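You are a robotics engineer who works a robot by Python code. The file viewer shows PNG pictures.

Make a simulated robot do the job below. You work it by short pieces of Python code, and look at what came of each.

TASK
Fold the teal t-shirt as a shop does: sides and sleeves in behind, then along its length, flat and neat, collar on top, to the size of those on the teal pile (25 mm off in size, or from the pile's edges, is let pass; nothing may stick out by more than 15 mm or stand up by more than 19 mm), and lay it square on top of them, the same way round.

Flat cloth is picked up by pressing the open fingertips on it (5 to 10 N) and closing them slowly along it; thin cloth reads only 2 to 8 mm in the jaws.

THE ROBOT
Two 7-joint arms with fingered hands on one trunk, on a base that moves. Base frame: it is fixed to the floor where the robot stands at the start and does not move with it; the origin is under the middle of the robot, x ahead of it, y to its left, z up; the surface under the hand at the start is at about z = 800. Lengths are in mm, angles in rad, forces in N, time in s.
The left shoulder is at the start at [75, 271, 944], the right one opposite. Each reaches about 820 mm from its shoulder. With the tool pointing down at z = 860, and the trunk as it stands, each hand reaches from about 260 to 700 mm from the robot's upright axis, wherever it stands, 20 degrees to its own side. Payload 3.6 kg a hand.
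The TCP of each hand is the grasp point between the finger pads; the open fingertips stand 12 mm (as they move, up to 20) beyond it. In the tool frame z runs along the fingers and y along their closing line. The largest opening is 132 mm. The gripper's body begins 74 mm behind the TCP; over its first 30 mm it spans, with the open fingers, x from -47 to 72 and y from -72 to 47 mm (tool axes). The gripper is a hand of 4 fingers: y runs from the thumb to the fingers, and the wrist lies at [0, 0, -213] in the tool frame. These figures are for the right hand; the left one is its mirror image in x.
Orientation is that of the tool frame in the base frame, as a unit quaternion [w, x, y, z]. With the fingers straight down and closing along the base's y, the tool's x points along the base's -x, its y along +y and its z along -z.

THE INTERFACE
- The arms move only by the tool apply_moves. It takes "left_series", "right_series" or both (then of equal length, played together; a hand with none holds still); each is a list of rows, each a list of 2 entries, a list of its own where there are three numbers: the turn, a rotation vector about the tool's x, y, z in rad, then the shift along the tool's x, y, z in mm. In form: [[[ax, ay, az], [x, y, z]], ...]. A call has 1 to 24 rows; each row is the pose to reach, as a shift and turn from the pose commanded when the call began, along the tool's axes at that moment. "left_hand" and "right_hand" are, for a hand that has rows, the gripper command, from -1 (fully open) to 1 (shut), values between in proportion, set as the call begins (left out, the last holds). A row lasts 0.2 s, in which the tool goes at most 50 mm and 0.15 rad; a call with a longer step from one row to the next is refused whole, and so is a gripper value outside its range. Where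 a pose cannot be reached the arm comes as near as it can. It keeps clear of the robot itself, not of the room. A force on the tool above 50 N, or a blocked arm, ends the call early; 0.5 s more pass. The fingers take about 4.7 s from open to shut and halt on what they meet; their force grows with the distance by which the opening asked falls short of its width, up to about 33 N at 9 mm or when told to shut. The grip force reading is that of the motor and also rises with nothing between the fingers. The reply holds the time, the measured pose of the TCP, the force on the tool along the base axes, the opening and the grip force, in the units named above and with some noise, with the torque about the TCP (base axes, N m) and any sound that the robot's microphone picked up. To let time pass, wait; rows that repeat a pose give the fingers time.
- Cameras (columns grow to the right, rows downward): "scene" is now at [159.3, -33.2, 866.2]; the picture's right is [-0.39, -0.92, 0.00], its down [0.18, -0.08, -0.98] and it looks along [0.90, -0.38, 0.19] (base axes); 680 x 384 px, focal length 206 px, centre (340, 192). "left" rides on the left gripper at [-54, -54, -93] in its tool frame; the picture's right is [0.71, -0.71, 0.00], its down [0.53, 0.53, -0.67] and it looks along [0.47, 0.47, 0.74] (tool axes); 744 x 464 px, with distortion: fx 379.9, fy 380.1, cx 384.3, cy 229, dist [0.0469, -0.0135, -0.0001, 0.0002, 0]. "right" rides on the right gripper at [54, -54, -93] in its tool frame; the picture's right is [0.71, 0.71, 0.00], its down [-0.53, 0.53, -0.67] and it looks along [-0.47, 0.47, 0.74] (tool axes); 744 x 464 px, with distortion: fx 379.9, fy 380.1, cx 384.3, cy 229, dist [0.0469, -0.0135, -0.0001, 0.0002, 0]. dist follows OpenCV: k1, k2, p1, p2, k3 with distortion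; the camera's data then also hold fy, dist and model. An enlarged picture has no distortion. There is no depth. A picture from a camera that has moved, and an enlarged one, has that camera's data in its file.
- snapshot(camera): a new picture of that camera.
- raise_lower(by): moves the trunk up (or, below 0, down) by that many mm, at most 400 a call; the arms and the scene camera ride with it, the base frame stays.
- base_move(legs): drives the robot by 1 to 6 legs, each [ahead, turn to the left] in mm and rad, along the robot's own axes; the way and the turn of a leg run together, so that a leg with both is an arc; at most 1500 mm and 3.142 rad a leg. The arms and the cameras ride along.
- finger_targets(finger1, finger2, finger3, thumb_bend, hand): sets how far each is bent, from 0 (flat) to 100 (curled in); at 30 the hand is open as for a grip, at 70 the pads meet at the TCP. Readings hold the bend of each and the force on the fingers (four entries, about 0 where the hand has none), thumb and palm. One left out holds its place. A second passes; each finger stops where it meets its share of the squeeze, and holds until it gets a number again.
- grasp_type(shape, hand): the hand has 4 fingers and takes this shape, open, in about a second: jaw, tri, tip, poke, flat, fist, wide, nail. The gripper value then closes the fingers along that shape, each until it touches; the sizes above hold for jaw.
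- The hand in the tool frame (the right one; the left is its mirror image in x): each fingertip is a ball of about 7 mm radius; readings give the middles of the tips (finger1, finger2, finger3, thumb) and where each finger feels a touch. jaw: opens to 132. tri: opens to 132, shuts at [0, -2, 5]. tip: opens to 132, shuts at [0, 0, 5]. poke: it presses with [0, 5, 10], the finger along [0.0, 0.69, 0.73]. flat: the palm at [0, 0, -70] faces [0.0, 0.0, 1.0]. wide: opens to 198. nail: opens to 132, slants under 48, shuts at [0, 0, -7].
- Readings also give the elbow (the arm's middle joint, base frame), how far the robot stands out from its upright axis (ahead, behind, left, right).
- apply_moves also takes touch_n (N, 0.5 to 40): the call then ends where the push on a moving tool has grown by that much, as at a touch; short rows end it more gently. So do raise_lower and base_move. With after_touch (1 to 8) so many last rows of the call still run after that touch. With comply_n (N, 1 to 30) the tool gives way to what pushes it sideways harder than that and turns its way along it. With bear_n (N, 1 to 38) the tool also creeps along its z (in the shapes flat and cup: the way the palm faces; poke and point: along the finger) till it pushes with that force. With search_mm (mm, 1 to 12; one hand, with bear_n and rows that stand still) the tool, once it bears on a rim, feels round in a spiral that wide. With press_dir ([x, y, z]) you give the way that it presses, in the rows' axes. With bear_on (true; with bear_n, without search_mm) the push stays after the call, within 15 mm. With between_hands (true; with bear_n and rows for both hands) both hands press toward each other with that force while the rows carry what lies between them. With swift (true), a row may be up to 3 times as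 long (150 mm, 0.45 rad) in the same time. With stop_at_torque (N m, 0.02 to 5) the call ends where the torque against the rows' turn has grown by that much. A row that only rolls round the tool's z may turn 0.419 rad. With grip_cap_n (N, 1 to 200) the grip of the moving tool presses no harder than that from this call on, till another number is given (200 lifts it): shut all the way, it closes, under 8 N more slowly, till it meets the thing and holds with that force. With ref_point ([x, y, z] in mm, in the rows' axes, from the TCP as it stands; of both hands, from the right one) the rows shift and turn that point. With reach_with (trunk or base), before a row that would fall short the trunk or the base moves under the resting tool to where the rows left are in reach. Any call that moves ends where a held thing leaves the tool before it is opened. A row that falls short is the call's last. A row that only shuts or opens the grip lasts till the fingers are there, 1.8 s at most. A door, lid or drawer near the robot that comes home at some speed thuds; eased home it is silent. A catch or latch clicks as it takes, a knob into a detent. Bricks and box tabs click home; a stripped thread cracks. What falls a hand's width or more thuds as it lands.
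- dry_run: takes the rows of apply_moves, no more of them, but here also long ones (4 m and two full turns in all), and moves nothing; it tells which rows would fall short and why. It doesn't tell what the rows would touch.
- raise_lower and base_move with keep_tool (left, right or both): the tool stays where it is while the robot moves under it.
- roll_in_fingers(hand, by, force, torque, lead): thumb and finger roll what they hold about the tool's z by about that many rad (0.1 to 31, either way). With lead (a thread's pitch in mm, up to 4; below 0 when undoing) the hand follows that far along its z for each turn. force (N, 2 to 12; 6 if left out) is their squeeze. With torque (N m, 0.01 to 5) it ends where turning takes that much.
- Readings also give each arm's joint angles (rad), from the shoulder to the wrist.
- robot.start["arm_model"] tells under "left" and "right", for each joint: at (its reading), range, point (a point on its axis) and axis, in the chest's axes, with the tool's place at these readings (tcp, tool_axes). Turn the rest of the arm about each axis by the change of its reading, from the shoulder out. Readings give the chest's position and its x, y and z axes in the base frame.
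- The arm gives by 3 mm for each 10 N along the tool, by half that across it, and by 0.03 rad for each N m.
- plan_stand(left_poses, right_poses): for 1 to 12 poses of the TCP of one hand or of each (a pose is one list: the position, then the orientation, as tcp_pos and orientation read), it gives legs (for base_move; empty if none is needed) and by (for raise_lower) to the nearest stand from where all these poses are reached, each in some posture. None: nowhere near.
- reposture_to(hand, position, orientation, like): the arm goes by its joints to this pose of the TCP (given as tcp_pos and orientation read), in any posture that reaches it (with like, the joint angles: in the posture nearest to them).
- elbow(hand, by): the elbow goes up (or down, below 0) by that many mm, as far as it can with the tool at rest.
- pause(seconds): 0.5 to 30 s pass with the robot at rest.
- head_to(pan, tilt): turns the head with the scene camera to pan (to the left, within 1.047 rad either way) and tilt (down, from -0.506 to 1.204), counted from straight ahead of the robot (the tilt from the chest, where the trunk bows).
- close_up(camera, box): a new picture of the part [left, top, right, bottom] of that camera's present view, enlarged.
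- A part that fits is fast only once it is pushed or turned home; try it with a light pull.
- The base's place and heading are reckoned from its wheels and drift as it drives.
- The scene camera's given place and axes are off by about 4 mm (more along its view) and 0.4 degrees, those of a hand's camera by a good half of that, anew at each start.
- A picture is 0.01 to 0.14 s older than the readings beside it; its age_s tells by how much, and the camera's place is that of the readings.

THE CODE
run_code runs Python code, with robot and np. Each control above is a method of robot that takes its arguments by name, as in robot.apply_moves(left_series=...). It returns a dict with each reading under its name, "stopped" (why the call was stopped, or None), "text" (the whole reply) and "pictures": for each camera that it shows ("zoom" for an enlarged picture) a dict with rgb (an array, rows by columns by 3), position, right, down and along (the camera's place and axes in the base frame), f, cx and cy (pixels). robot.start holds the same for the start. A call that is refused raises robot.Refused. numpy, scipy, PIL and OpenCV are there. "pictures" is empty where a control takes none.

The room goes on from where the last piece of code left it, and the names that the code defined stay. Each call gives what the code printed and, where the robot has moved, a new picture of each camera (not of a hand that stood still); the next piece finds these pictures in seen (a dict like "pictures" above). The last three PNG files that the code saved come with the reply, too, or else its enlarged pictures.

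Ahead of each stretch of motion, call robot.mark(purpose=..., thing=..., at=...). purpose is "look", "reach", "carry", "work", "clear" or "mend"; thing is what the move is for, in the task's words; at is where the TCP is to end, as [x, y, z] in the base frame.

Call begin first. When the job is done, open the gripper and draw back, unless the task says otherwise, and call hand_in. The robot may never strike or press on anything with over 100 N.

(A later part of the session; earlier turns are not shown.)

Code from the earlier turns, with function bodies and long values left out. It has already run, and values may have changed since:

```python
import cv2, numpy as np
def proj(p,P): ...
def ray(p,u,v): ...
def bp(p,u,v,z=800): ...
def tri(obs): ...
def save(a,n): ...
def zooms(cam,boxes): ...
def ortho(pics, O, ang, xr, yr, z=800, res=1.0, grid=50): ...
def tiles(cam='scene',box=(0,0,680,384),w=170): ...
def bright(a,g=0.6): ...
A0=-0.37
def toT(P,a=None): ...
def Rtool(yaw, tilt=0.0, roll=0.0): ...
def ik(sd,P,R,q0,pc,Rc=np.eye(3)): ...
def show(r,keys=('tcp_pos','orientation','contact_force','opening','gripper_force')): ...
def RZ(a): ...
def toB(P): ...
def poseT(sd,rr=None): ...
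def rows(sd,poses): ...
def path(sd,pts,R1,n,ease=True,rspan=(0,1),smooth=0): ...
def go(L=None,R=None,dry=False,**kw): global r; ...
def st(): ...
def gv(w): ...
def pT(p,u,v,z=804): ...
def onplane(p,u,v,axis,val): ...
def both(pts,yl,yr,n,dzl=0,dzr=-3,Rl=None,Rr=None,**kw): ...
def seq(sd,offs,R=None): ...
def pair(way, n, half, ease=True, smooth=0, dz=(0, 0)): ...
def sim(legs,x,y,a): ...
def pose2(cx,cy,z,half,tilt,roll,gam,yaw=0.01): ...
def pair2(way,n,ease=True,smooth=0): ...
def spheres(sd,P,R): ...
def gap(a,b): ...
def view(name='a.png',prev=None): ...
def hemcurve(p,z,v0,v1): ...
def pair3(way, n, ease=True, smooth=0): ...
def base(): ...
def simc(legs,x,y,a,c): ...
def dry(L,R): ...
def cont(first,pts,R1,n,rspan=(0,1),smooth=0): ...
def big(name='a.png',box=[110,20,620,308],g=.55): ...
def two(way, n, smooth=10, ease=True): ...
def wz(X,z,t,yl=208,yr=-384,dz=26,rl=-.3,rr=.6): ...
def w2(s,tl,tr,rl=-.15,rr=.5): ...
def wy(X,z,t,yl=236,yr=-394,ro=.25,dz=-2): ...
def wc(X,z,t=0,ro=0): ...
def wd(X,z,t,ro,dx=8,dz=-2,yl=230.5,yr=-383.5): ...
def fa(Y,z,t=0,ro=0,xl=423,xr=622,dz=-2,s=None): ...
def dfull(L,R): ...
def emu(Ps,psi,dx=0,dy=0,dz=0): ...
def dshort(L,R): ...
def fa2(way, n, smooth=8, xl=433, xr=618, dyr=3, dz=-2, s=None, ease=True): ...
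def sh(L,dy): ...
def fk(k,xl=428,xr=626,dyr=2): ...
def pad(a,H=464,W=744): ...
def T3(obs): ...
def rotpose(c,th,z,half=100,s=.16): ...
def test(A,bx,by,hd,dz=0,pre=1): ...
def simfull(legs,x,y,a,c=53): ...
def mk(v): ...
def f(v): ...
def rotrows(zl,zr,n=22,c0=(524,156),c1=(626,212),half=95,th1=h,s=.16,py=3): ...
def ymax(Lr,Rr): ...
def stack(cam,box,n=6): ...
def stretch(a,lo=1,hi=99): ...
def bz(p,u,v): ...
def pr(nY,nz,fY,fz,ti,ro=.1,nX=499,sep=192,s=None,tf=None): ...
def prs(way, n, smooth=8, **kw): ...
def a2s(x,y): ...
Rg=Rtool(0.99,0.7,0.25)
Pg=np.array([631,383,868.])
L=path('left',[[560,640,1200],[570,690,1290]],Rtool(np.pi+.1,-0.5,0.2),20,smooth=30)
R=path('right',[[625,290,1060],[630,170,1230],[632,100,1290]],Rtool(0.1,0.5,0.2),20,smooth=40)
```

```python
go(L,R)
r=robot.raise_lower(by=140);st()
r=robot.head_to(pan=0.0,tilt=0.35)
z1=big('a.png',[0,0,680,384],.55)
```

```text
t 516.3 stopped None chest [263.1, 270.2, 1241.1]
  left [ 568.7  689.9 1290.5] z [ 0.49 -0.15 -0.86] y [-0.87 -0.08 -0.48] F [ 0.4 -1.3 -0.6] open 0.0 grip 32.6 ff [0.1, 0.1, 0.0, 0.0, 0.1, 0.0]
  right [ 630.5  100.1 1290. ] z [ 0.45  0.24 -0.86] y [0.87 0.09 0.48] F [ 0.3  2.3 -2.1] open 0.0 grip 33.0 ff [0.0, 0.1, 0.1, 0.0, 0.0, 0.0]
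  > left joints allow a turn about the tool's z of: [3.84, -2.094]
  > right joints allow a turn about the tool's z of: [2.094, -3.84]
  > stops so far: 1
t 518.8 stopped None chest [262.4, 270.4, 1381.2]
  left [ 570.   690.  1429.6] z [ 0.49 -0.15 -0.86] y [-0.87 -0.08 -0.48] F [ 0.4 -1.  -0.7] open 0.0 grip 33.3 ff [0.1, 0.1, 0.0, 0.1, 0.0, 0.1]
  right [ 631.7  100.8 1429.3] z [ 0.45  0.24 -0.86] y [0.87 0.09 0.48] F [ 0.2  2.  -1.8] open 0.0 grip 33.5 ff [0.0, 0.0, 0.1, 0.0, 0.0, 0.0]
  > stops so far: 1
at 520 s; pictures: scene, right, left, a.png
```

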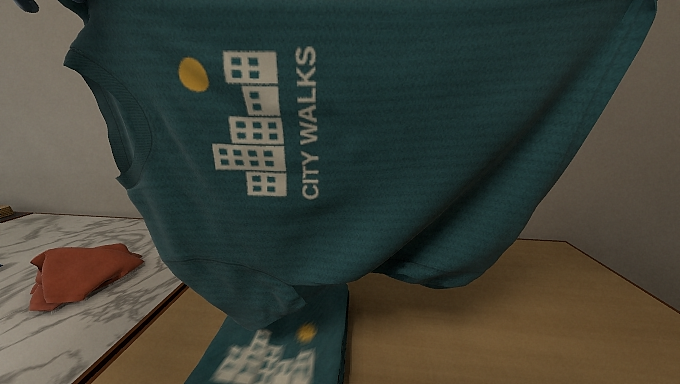

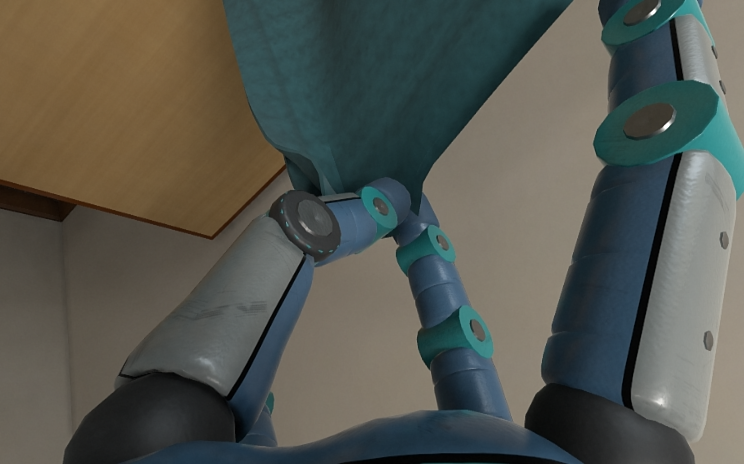

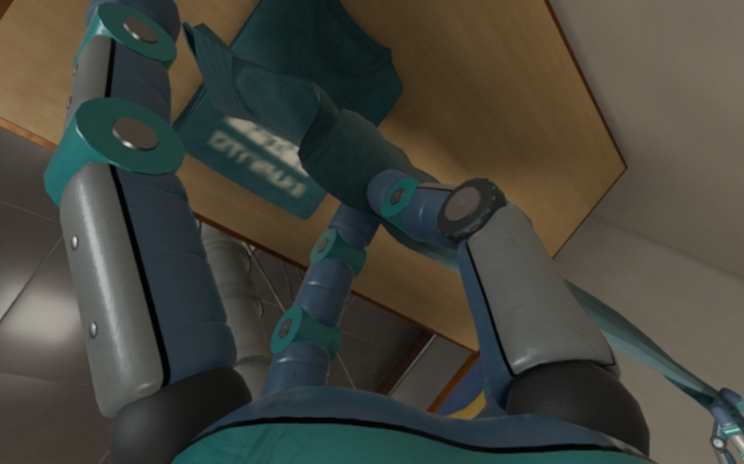

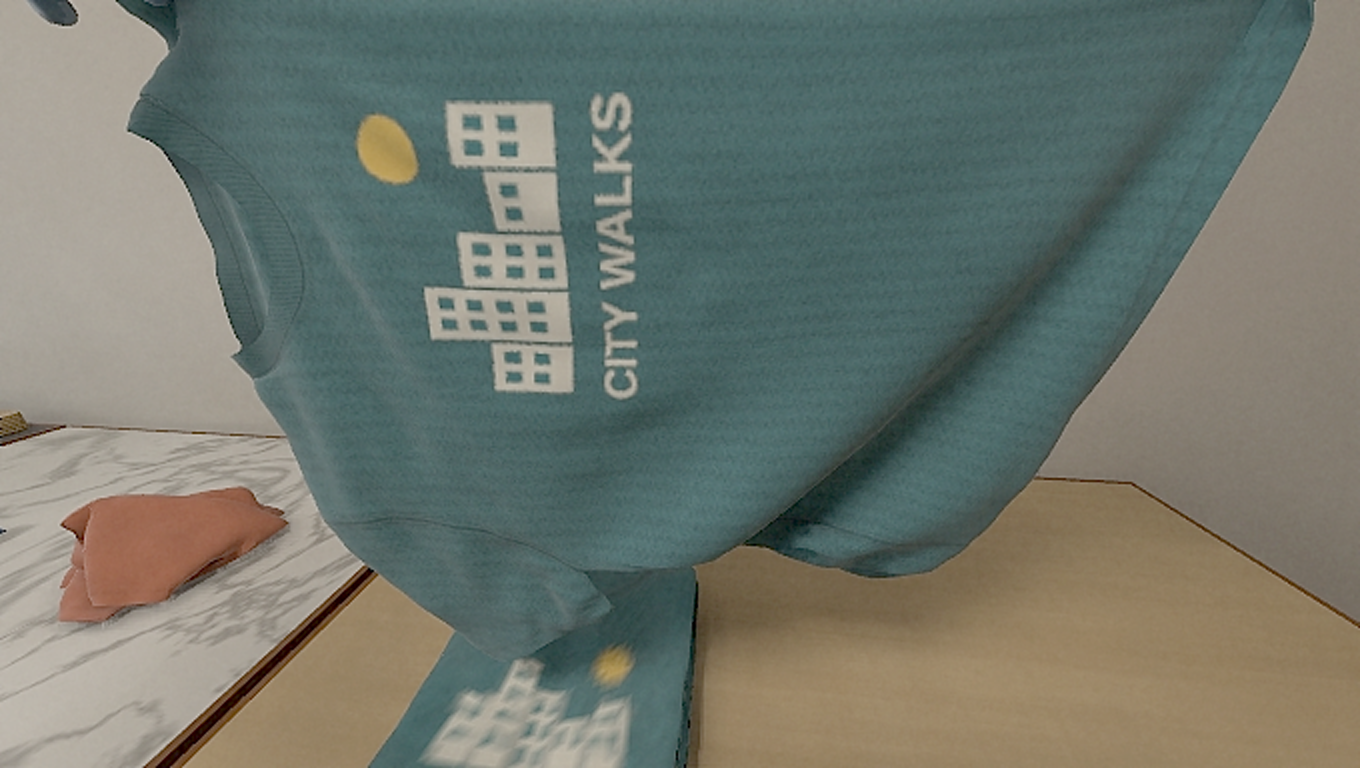

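```python
def vplane(pics,PL,PR,ur,zr,res=0.8,off=0):
    e=(PR-PL)*[1,1,0];e/=np.linalg.norm(e);nrm=np.array([-e[1],e[0],0])
    us=np.arange(ur[0],ur[1],res);zs=np.arange(zr[1],zr[0],-res)
    P=(PL*[1,1,0]+off*nrm)+us[None,:,None]*e+zs[:,None,None]*np.array([0,0,1.])
    P=P@RZ(A0).T
    out=np.zeros(P.shape,np.uint8)
    for p in pics:
        uv=proj(p,P);hh,ww=p['rgb'].shape[:2]
        ok=(uv[...,0]>=1)&(uv[...,0]<ww-1)&(uv[...,1]>=1)&(uv[...,1]<hh-1)
        uv=np.nan_to_num(uv).astype(np.float32)
        im=cv2.remap(np.ascontiguousarray(p['rgb']),uv[...,0]-0.5,uv[...,1]-0.5,cv2.INTER_LINEAR);out[ok]=im[ok]
    out=bright(out,.55).astype(np.uint8).copy();ov=out.copy()
    for z in range(int(np.ceil(zr[0]/50))*50,int(zr[1])+1,50):
        k=int((zr[1]-z)/res);cv2.line(ov,(0,k),(out.shape[1],k),(255,255,255),1)
        for o in(out,ov):cv2.putText(o,str(z),(2,k-2),0,0.4,(255,255,0),1)
    for u in range(int(np.ceil(ur[0]/50))*50,int(ur[1])+1,50):
        k=int((u-ur[0])/res);cv2.line(ov,(k,0),(k,out.shape[0]),(255,255,255),1)
        for o in(out,ov):cv2.putText(o,str(u),(k+2,12),0,0.4,(255,255,0),1)
    return cv2.addWeighted(ov,.25,out,.75,0)
tl=tiles('scene',(0,0,680,384),w=230)
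save(vplane(tl,poseT('left')[0],poseT('right')[0],(-120,720),(850,1470),res=.7,off=3),'a.png')
z1=big('b.png',[330,200,560,330],.45)
save(bright(seen['left']['rgb'],.45),'c.png')
```

```text
at 520 s; pictures: a.png, b.png, c.png
```

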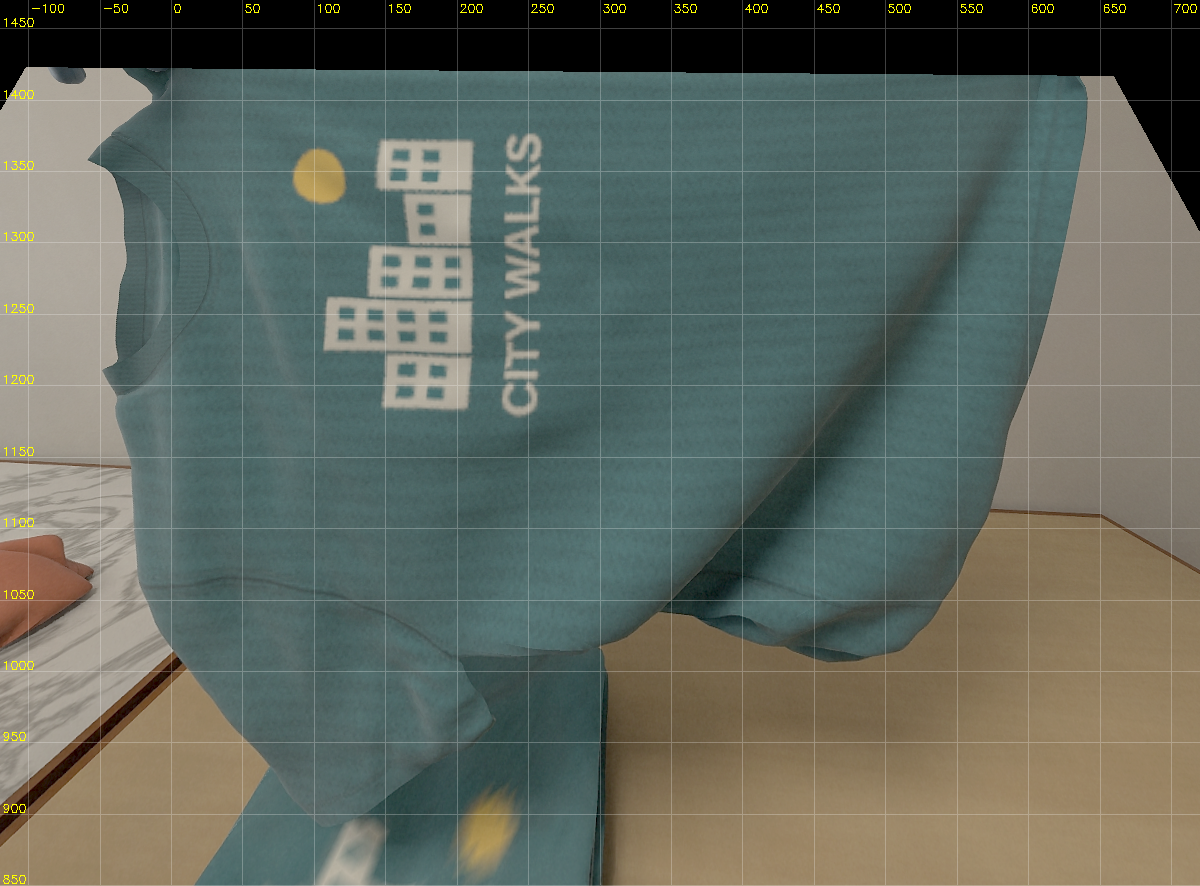

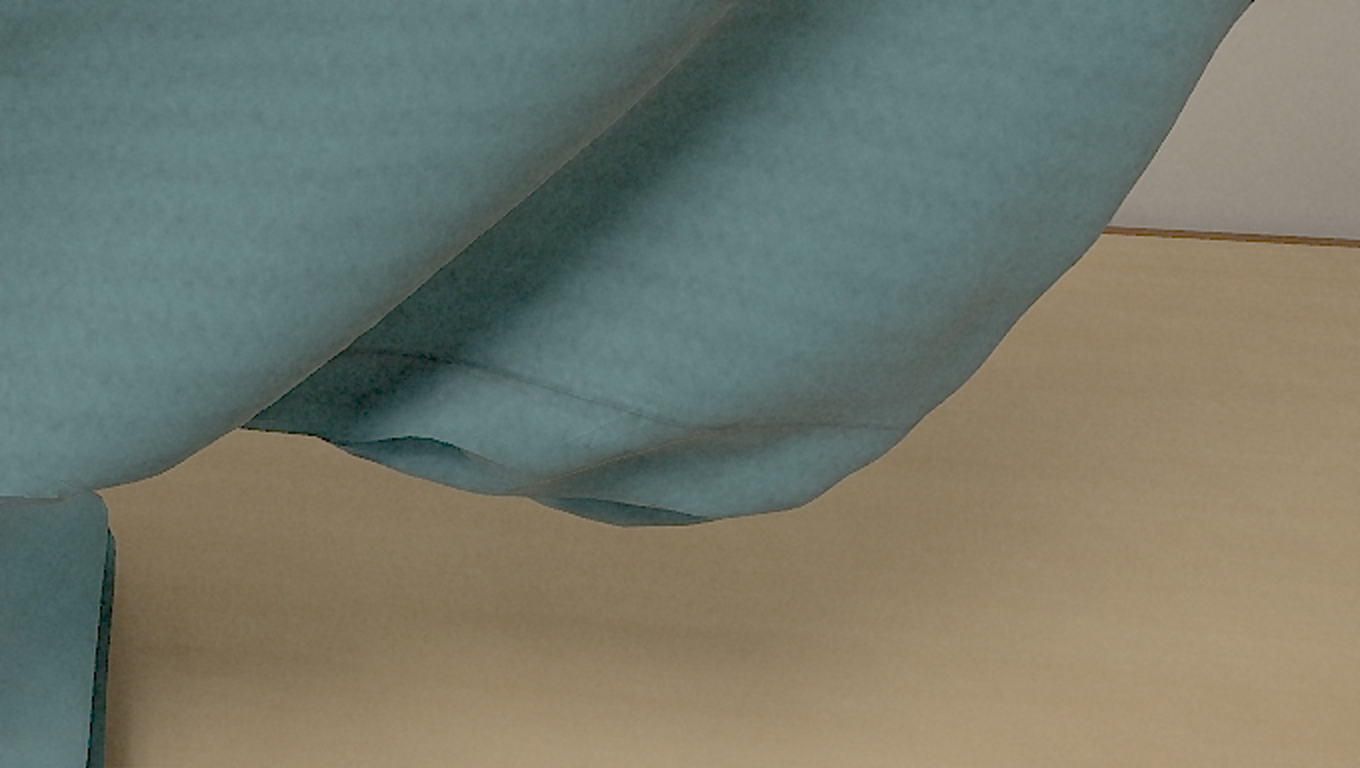

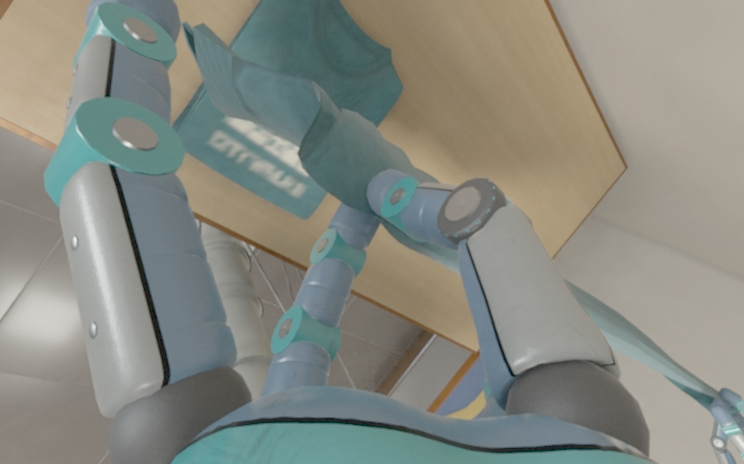

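```python
b=base()
for legs in [[[-160,0.95],[-360,0],[60,-1.07],[200,0]],[[-150,0.98],[-370,0],[0,-1.1],[270,0]]]:
    tr=simfull(legs,*b);print(legs,tr[49::50].round(2))
def two2(way,n,smooth=10,ease=True):
    # like two(), left hand turned half round (thumb toward the wall)
    L,R=two(way,n,smooth,ease)
    return [(P,Rm@np.diag([-1,-1,1.])) for P,Rm in L],R
def w2(X,z,t,ro=.2,yl=245,yr=-349,dx=0,dz=0): return (X,yl,z,t,-ro,X+dx,yr,z+dz,t,ro)
L,R=two2([w2(620,1430,.5),w2(900,1400,1.0),w2(915,1335,1.0),w2(400,830,.8),w2(385,828,.8)],20)
print(L[0][1].round(2), Rtool(np.pi,-.5,.2).round(2))
for bx in (150,100):
  for dz in (0,-150):
    print(bx,dz,test(list(zip(L,R)),bx,-52,0,dz))
```

```text
[[-160, 0.95], [-360, 0], [60, -1.07], [200, 0]] [[  43.62  220.5     1.07]
 [-128.91  -95.46    1.07]
 [-107.35  -19.79    0.  ]
 [  92.65  -19.59    0.  ]]
[[-150, 0.98], [-370, 0], [0, -1.1], [270, 0]] [[  54.51  223.59    1.1 ]
 [-112.99 -106.33    1.1 ]
 [-141.99  -59.12    0.  ]
 [ 128.01  -58.85    0.  ]]
[[-0.1  -0.86  0.5 ]
 [-0.98  0.   -0.2 ]
 [ 0.17 -0.51 -0.84]] [[-0.1  -0.88  0.47]
 [-0.98  0.   -0.2 ]
 [ 0.17 -0.48 -0.86]]
150 0 every row is in reach
150 -150 every row is in reach
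100 0 every row is in reach
100 -150 left row 5, 6, 7, 8  row 5: the arm is stretched short by 16.0 mm and 0.035 rad | right row 5, 6, 7  row 5: the arm is stretched short by 11.0 mm and 0.017 rad
at 520 s; pictures: scene
```

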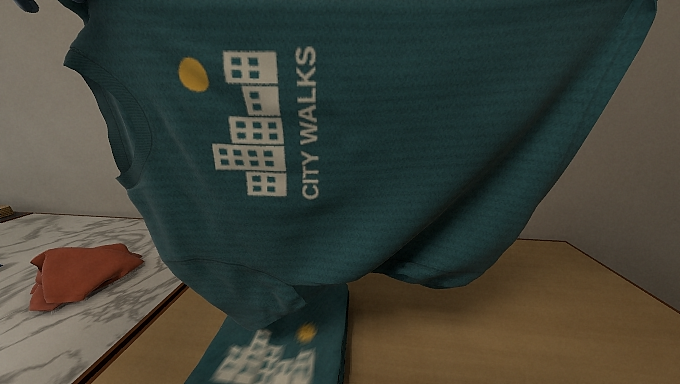

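```python
legs=[[-100,1.2],[-345,0],[0,-1.32],[125,0]]
tr=simfull(legs,*base());print(tr[49::50].round(2))
robot.mark(purpose="mend",thing="teal t-shirt (carry it to the free part of the table)",at=toB([620,245,1430]).round().tolist())
r=robot.base_move(legs=legs);st();print(base())
```

```text
[[112.72 240.02   1.32]
 [ 27.43 -94.27   1.32]
 [-12.46 -42.97   0.  ]
 [112.54 -42.85   0.  ]]
t 530.2 stopped None chest [88.3, -63.1, 1381.2]
  left [ 569.7  256.4 1430.3] z [ 0.47 -0.22 -0.86] y [-0.88  0.03 -0.48] F [ 0.3 -1.  -0.9] open 0.0 grip 33.5 ff [0.1, 0.0, 0.0, 0.0, 0.0, 0.1]
  right [ 553.1 -335.3 1430.2] z [ 0.48  0.18 -0.86] y [ 0.88 -0.03  0.48] F [ 0.4  1.9 -1.8] open 0.0 grip 32.9 ff [0.0, 0.0, 0.1, 0.0, 0.0, 0.0]
  > stops so far: 1
(np.float64(102.5), np.float64(-27.5), -0.014)
at 530 s; pictures: scene, right, left
```

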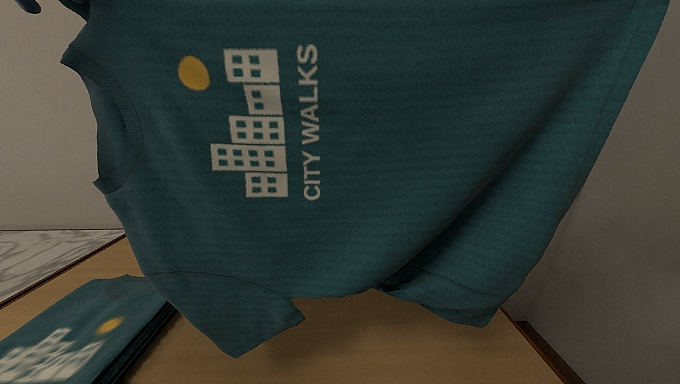

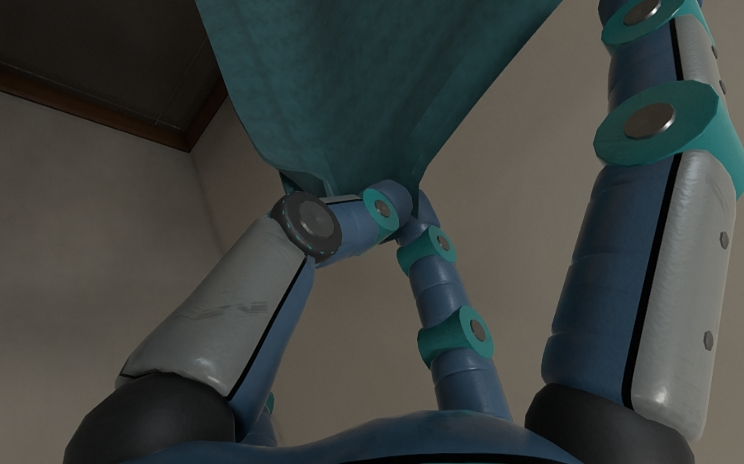

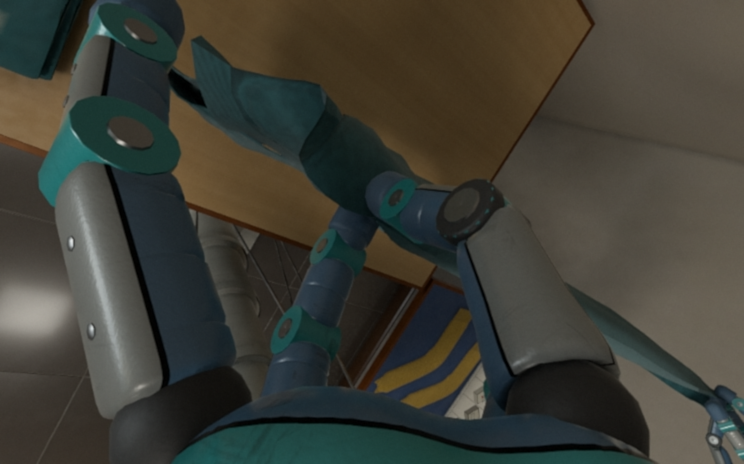

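```python
pl=seen['left']
for nm,uv,z in [('far right corner',(592,24),800),('near right corner',(424,288),800),('near edge',(230,221),800),('near edge2',(20,141),800),('pile near right',(47,78),852)]:
    print(nm,pT(pl,*uv,z))
tl=tiles('scene',(0,0,680,384),w=230)
save(vplane(tl,poseT('left')[0],poseT('right')[0],(-120,720),(850,1470),res=.8,off=3),'a.png')
```

```text
far right corner [1161.5 -453.1  800. ]
near right corner [ 361.1 -476.6  800. ]
near edge [341.8  91.5 800. ]
near edge2 [343.  398.4 800. ]
pile near right [451.9 395.7 852. ]
at 534 s; pictures: a.png
```

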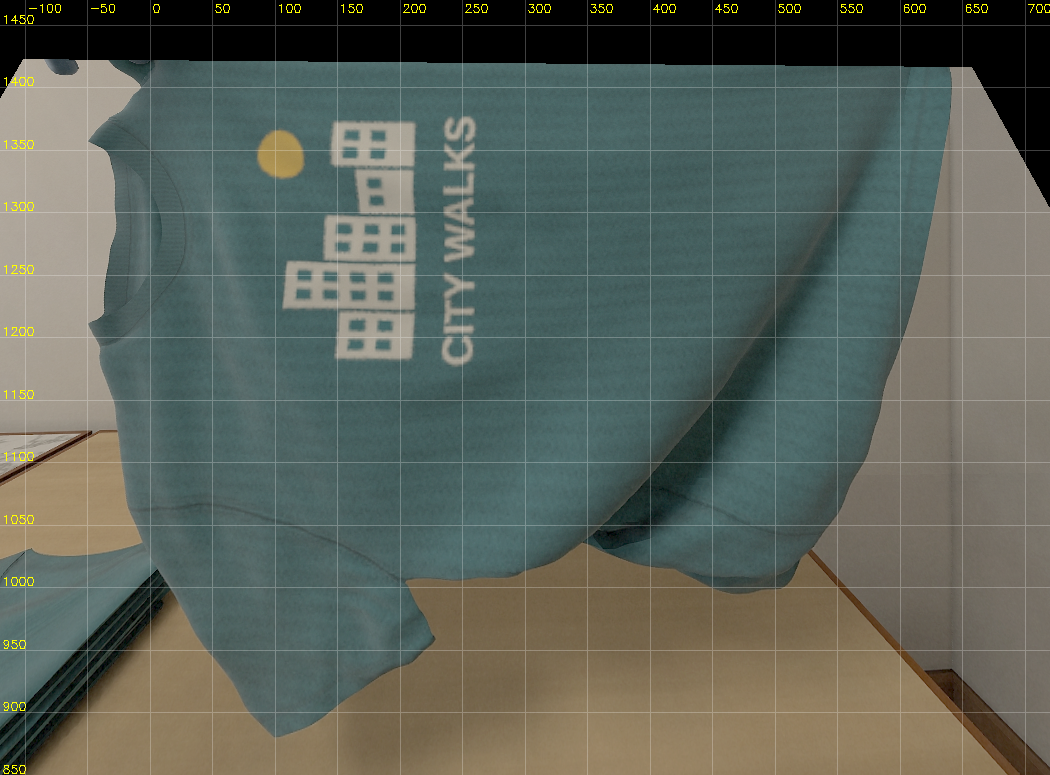

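```python
robot.mark(purpose="work",thing="teal t-shirt (lay it face down on the table)",at=toB([385,255,828]).round().tolist())
PL,_=poseT('left');PR,_=poseT('right')
def w2(X,z,t,ro=.2,yl=258,yr=-348,dx=0,dz=0): return (X,yl,z,t,-ro,X+dx,yr,z+dz,t,ro)
L,R=two2([(PL[0],PL[1],PL[2],.5,-.2,PR[0],PR[1],PR[2],.5,.2),w2(700,1425,.7),w2(900,1390,1.05)],12,smooth=30)
print(dshort(L,R));go(L,R)
tl=tiles('scene',(0,0,680,384),w=230)
save(vplane(tl,poseT('left')[0],poseT('right')[0],(-120,720),(800,1430),res=.8,off=3),'a.png')
```

```text
every row is in reach
t 537.1 stopped None chest [89.6, -64.4, 1381.0]
  left [ 901.6  256.7 1389.2] z [ 0.85 -0.2  -0.49] y [-0.5   0.   -0.86] F [ 0.4 -1.7 -0.8] open 0.0 grip 32.3 ff [0.0, 0.0, 0.0, 0.0, 0.1, 0.0]
  right [ 901.1 -348.  1387.9] z [ 0.85  0.2  -0.49] y [ 0.5  -0.    0.87] F [ 1.3  2.7 -2.6] open 0.0 grip 33.0 ff [0.1, 0.0, 0.1, 0.0, 0.1, 0.1]
  > left joints allow a turn about the tool's z of: [3.142, -2.967]
  > right joints allow a turn about the tool's z of: [3.142, -2.967]
  > stops so far: 1
at 539 s; pictures: scene, right, left, a.png
```

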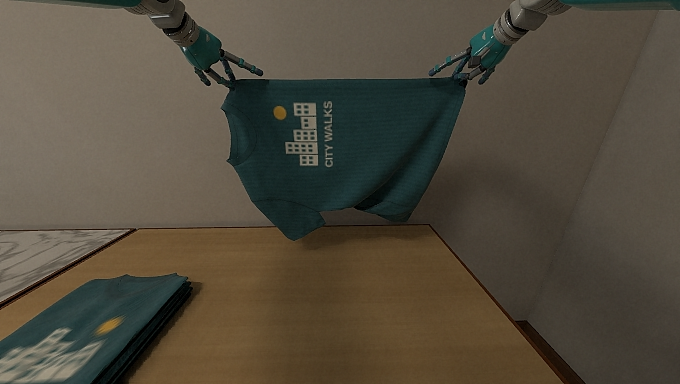

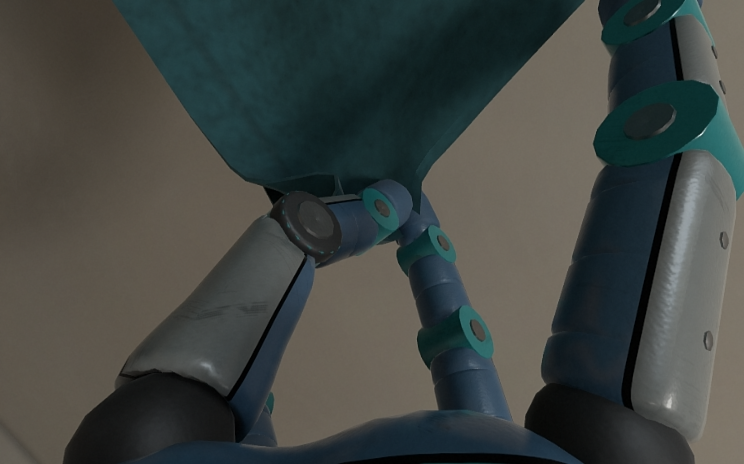

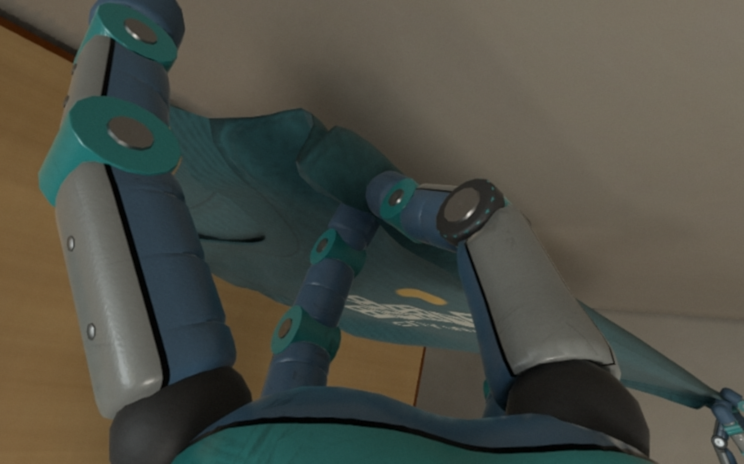

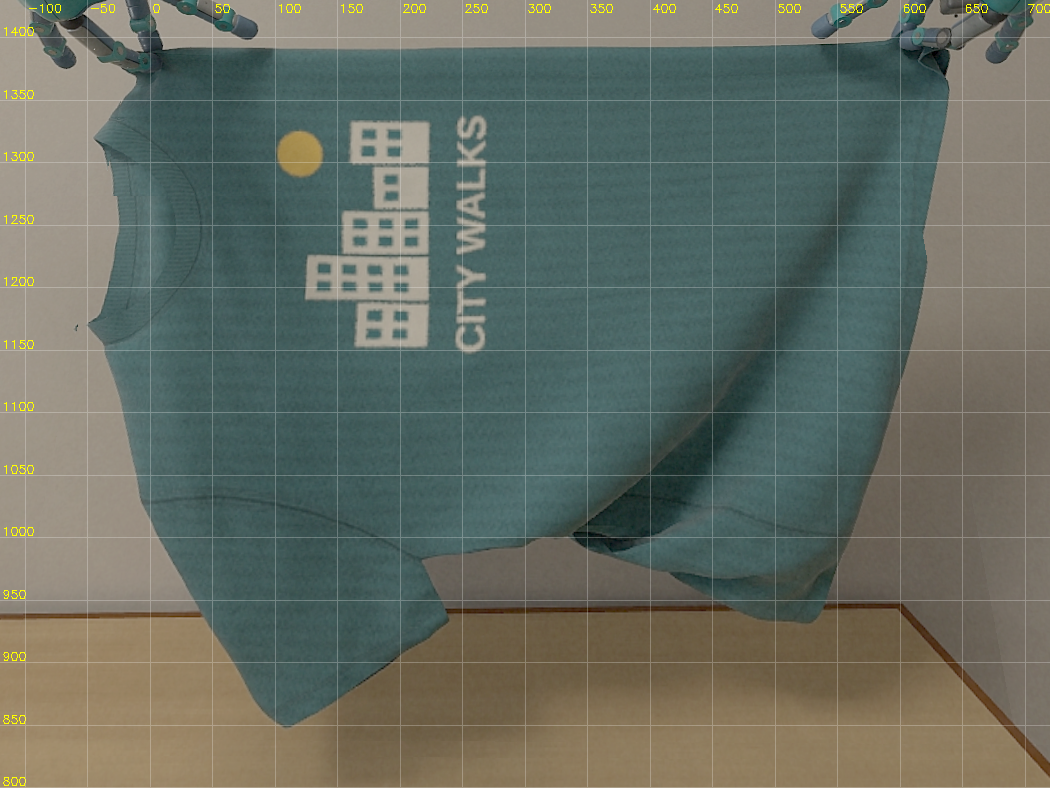

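```python
r=robot.base_move(legs=[[45,0]]);print(base())
PL,_=poseT('left');PR,_=poseT('right')
L,R=two2([(PL[0],PL[1],PL[2],1.05,-.2,PR[0],PR[1],PR[2],1.05,.2),w2(942,1335,1.05),w2(870,1250,1.0),w2(660,1050,.85,yl=257,yr=-346)],16,smooth=15)
print(dshort(L,R));go(L,R)
r=robot.head_to(pan=0.0,tilt=0.8)
z1=big('a.png',[100,40,580,311],.55)
```

```text
(np.float64(149.9), np.float64(-27.1), -0.01)
every row is in reach
t 546.1 stopped None chest [130.4, -80.6, 1380.5]
  left [ 657.4  256.  1051.3] z [ 0.74 -0.2  -0.64] y [-0.66 -0.   -0.75] F [ 0.6 -1.3 -0.2] open 0.0 grip 33.3 ff [0.0, 0.1, 0.1, 0.0, 0.0, 0.0]
  right [ 656.6 -345.3 1051.4] z [ 0.74  0.2  -0.64] y [0.66 0.   0.75] F [ 0.9  2.5 -2.2] open 0.0 grip 33.2 ff [0.0, 0.0, 0.0, 0.1, 0.0, 0.0]
  > left joints allow a turn about the tool's z of: [4.189, -3.316]
  > right joints allow a turn about the tool's z of: [3.491, -5.76]
  > stops so far: 1
at 547 s; pictures: scene, right, left, a.png
```

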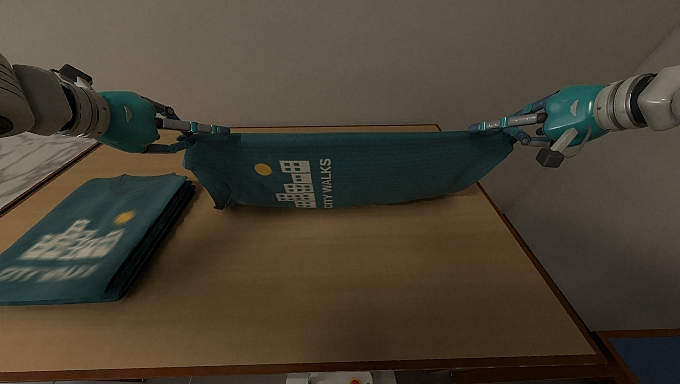

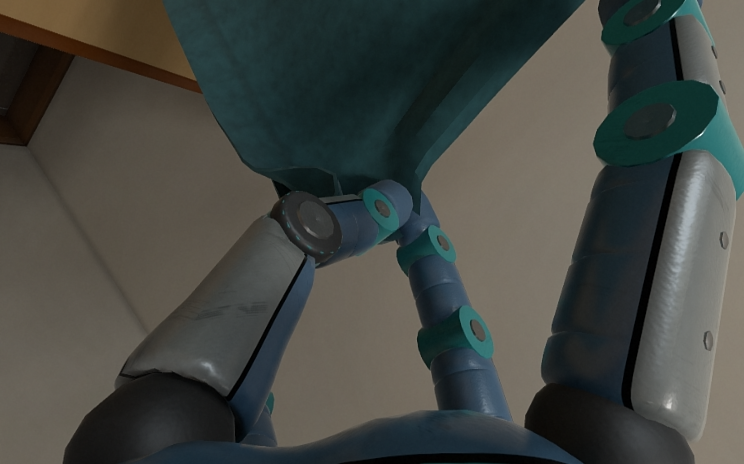

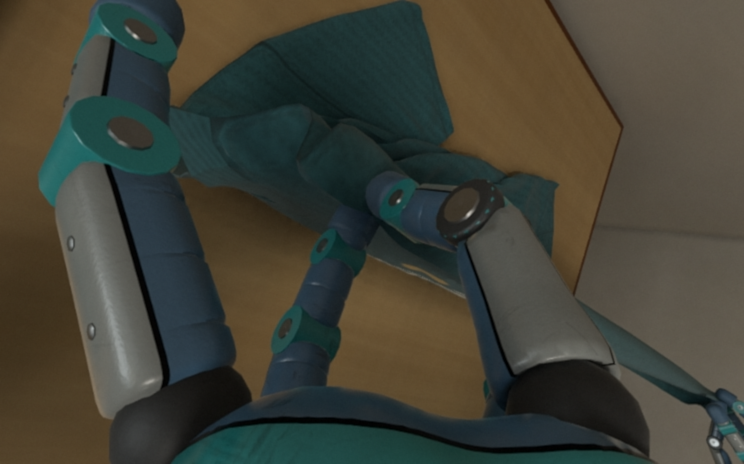

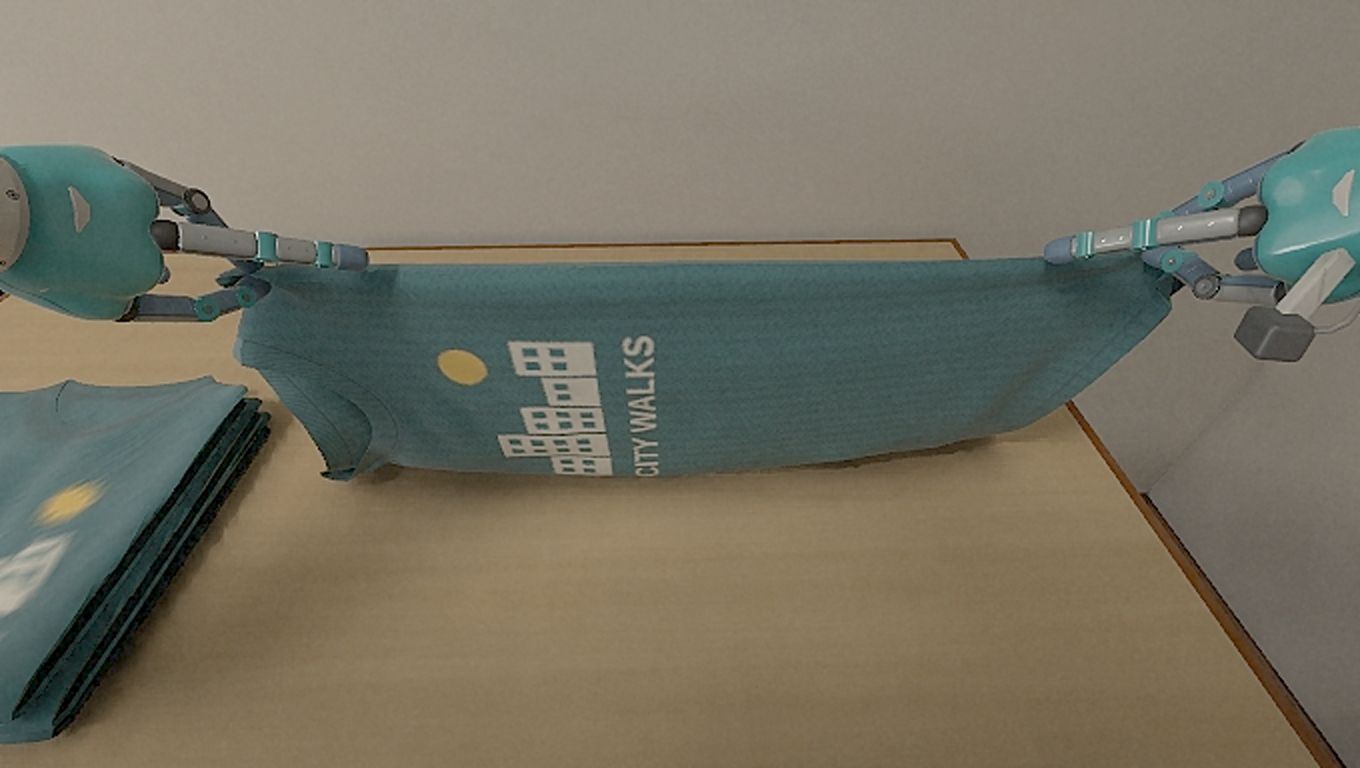

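```python
PL,_=poseT('left');PR,_=poseT('right')
L,R=two2([(PL[0],PL[1],PL[2],.85,-.2,PR[0],PR[1],PR[2],.85,.2),w2(530,930,.75,ro=.15,yl=256,yr=-345),w2(440,860,.65,ro=.1,yl=256,yr=-344),w2(402,838,.6,ro=.1,yl=255,yr=-343)],16,smooth=15)
print(dshort(L,R));go(L,R)
r=robot.head_to(pan=0.0,tilt=1.0)
z1=big('a.png',[100,20,580,291],.55)
```

```text
every row is in reach
t 551.3 stopped None chest [129.9, -80.6, 1380.6]
  left [400.7 255.5 838.6] z [ 0.57 -0.1  -0.82] y [-0.82  0.   -0.57] F [ 0.5 -1.2  0. ] open 0.0 grip 32.9 ff [0.0, 0.0, 0.0, 0.0, 0.0, 0.0]
  right [ 401.4 -342.8  838.5] z [ 0.56  0.1  -0.82] y [ 0.83 -0.    0.56] F [ 1.   2.5 -1. ] open 0.0 grip 33.3 ff [0.0, 0.1, 0.0, 0.1, 0.0, 0.0]
  > left joints allow a turn about the tool's z of: [2.618, -0.175]
  > right joints allow a turn about the tool's z of: [2.618, -5.585]
  > stops so far: 1
at 552 s; pictures: scene, right, left, a.png
```

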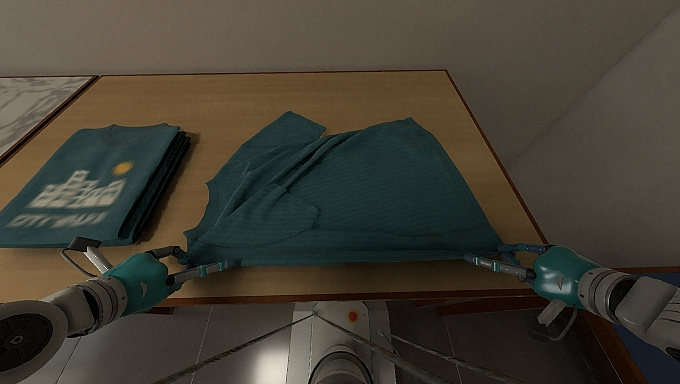

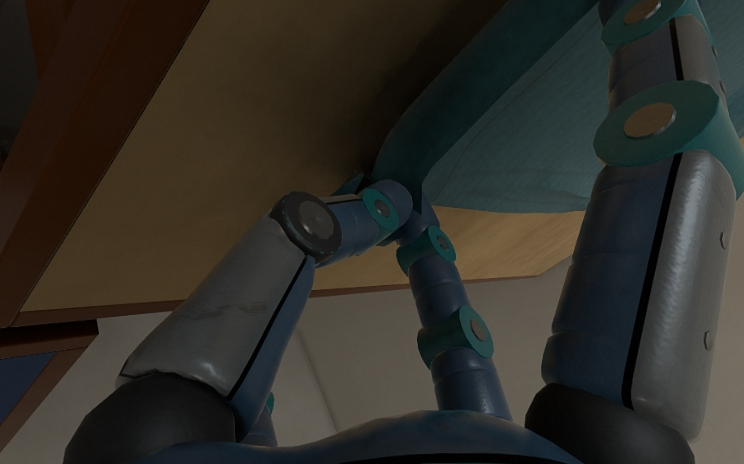

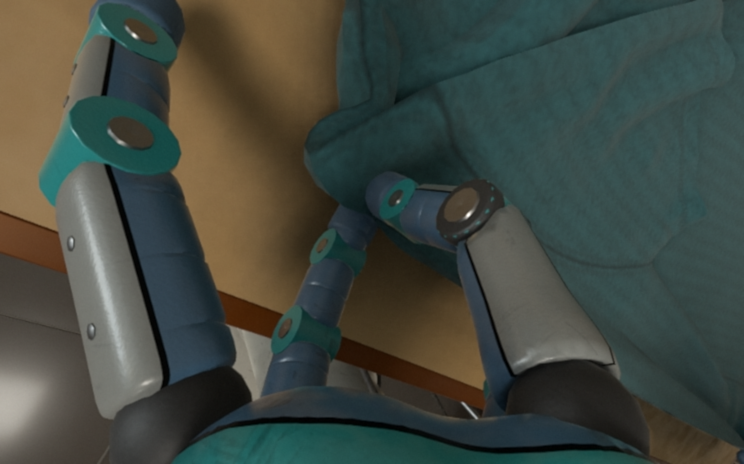

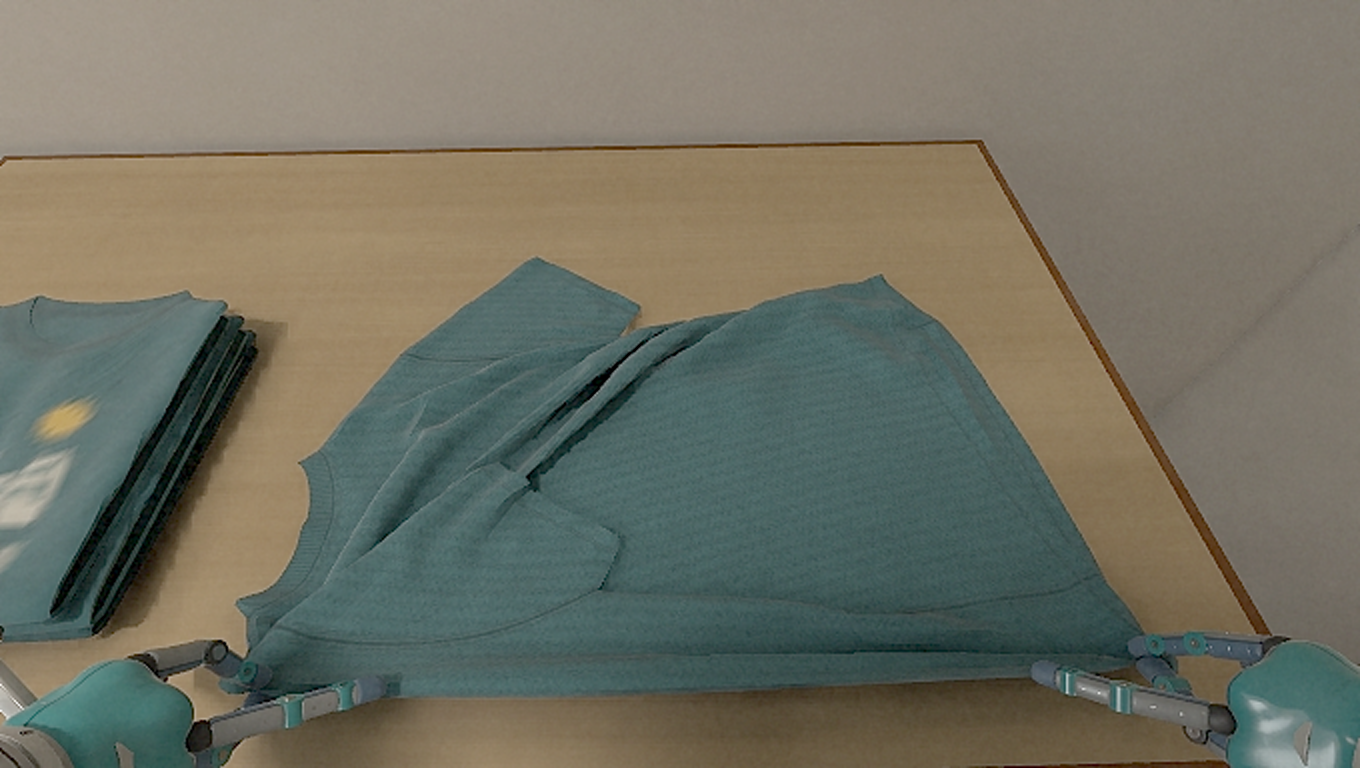

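```python
tl=tiles('scene',(160,90,540,290),w=130)
img,raw=ortho(tl,(0,0),A0,(350,1000),(-450,360),z=806,res=0.65,grid=50);save(bright(img*1.25,.8).clip(0,255),'a.png')
z1=big('b.png',[380,170,540,270],.5)
z1=big('c.png',[190,110,390,223],.5)
```

```text
at 552 s; pictures: a.png, b.png, c.png
```

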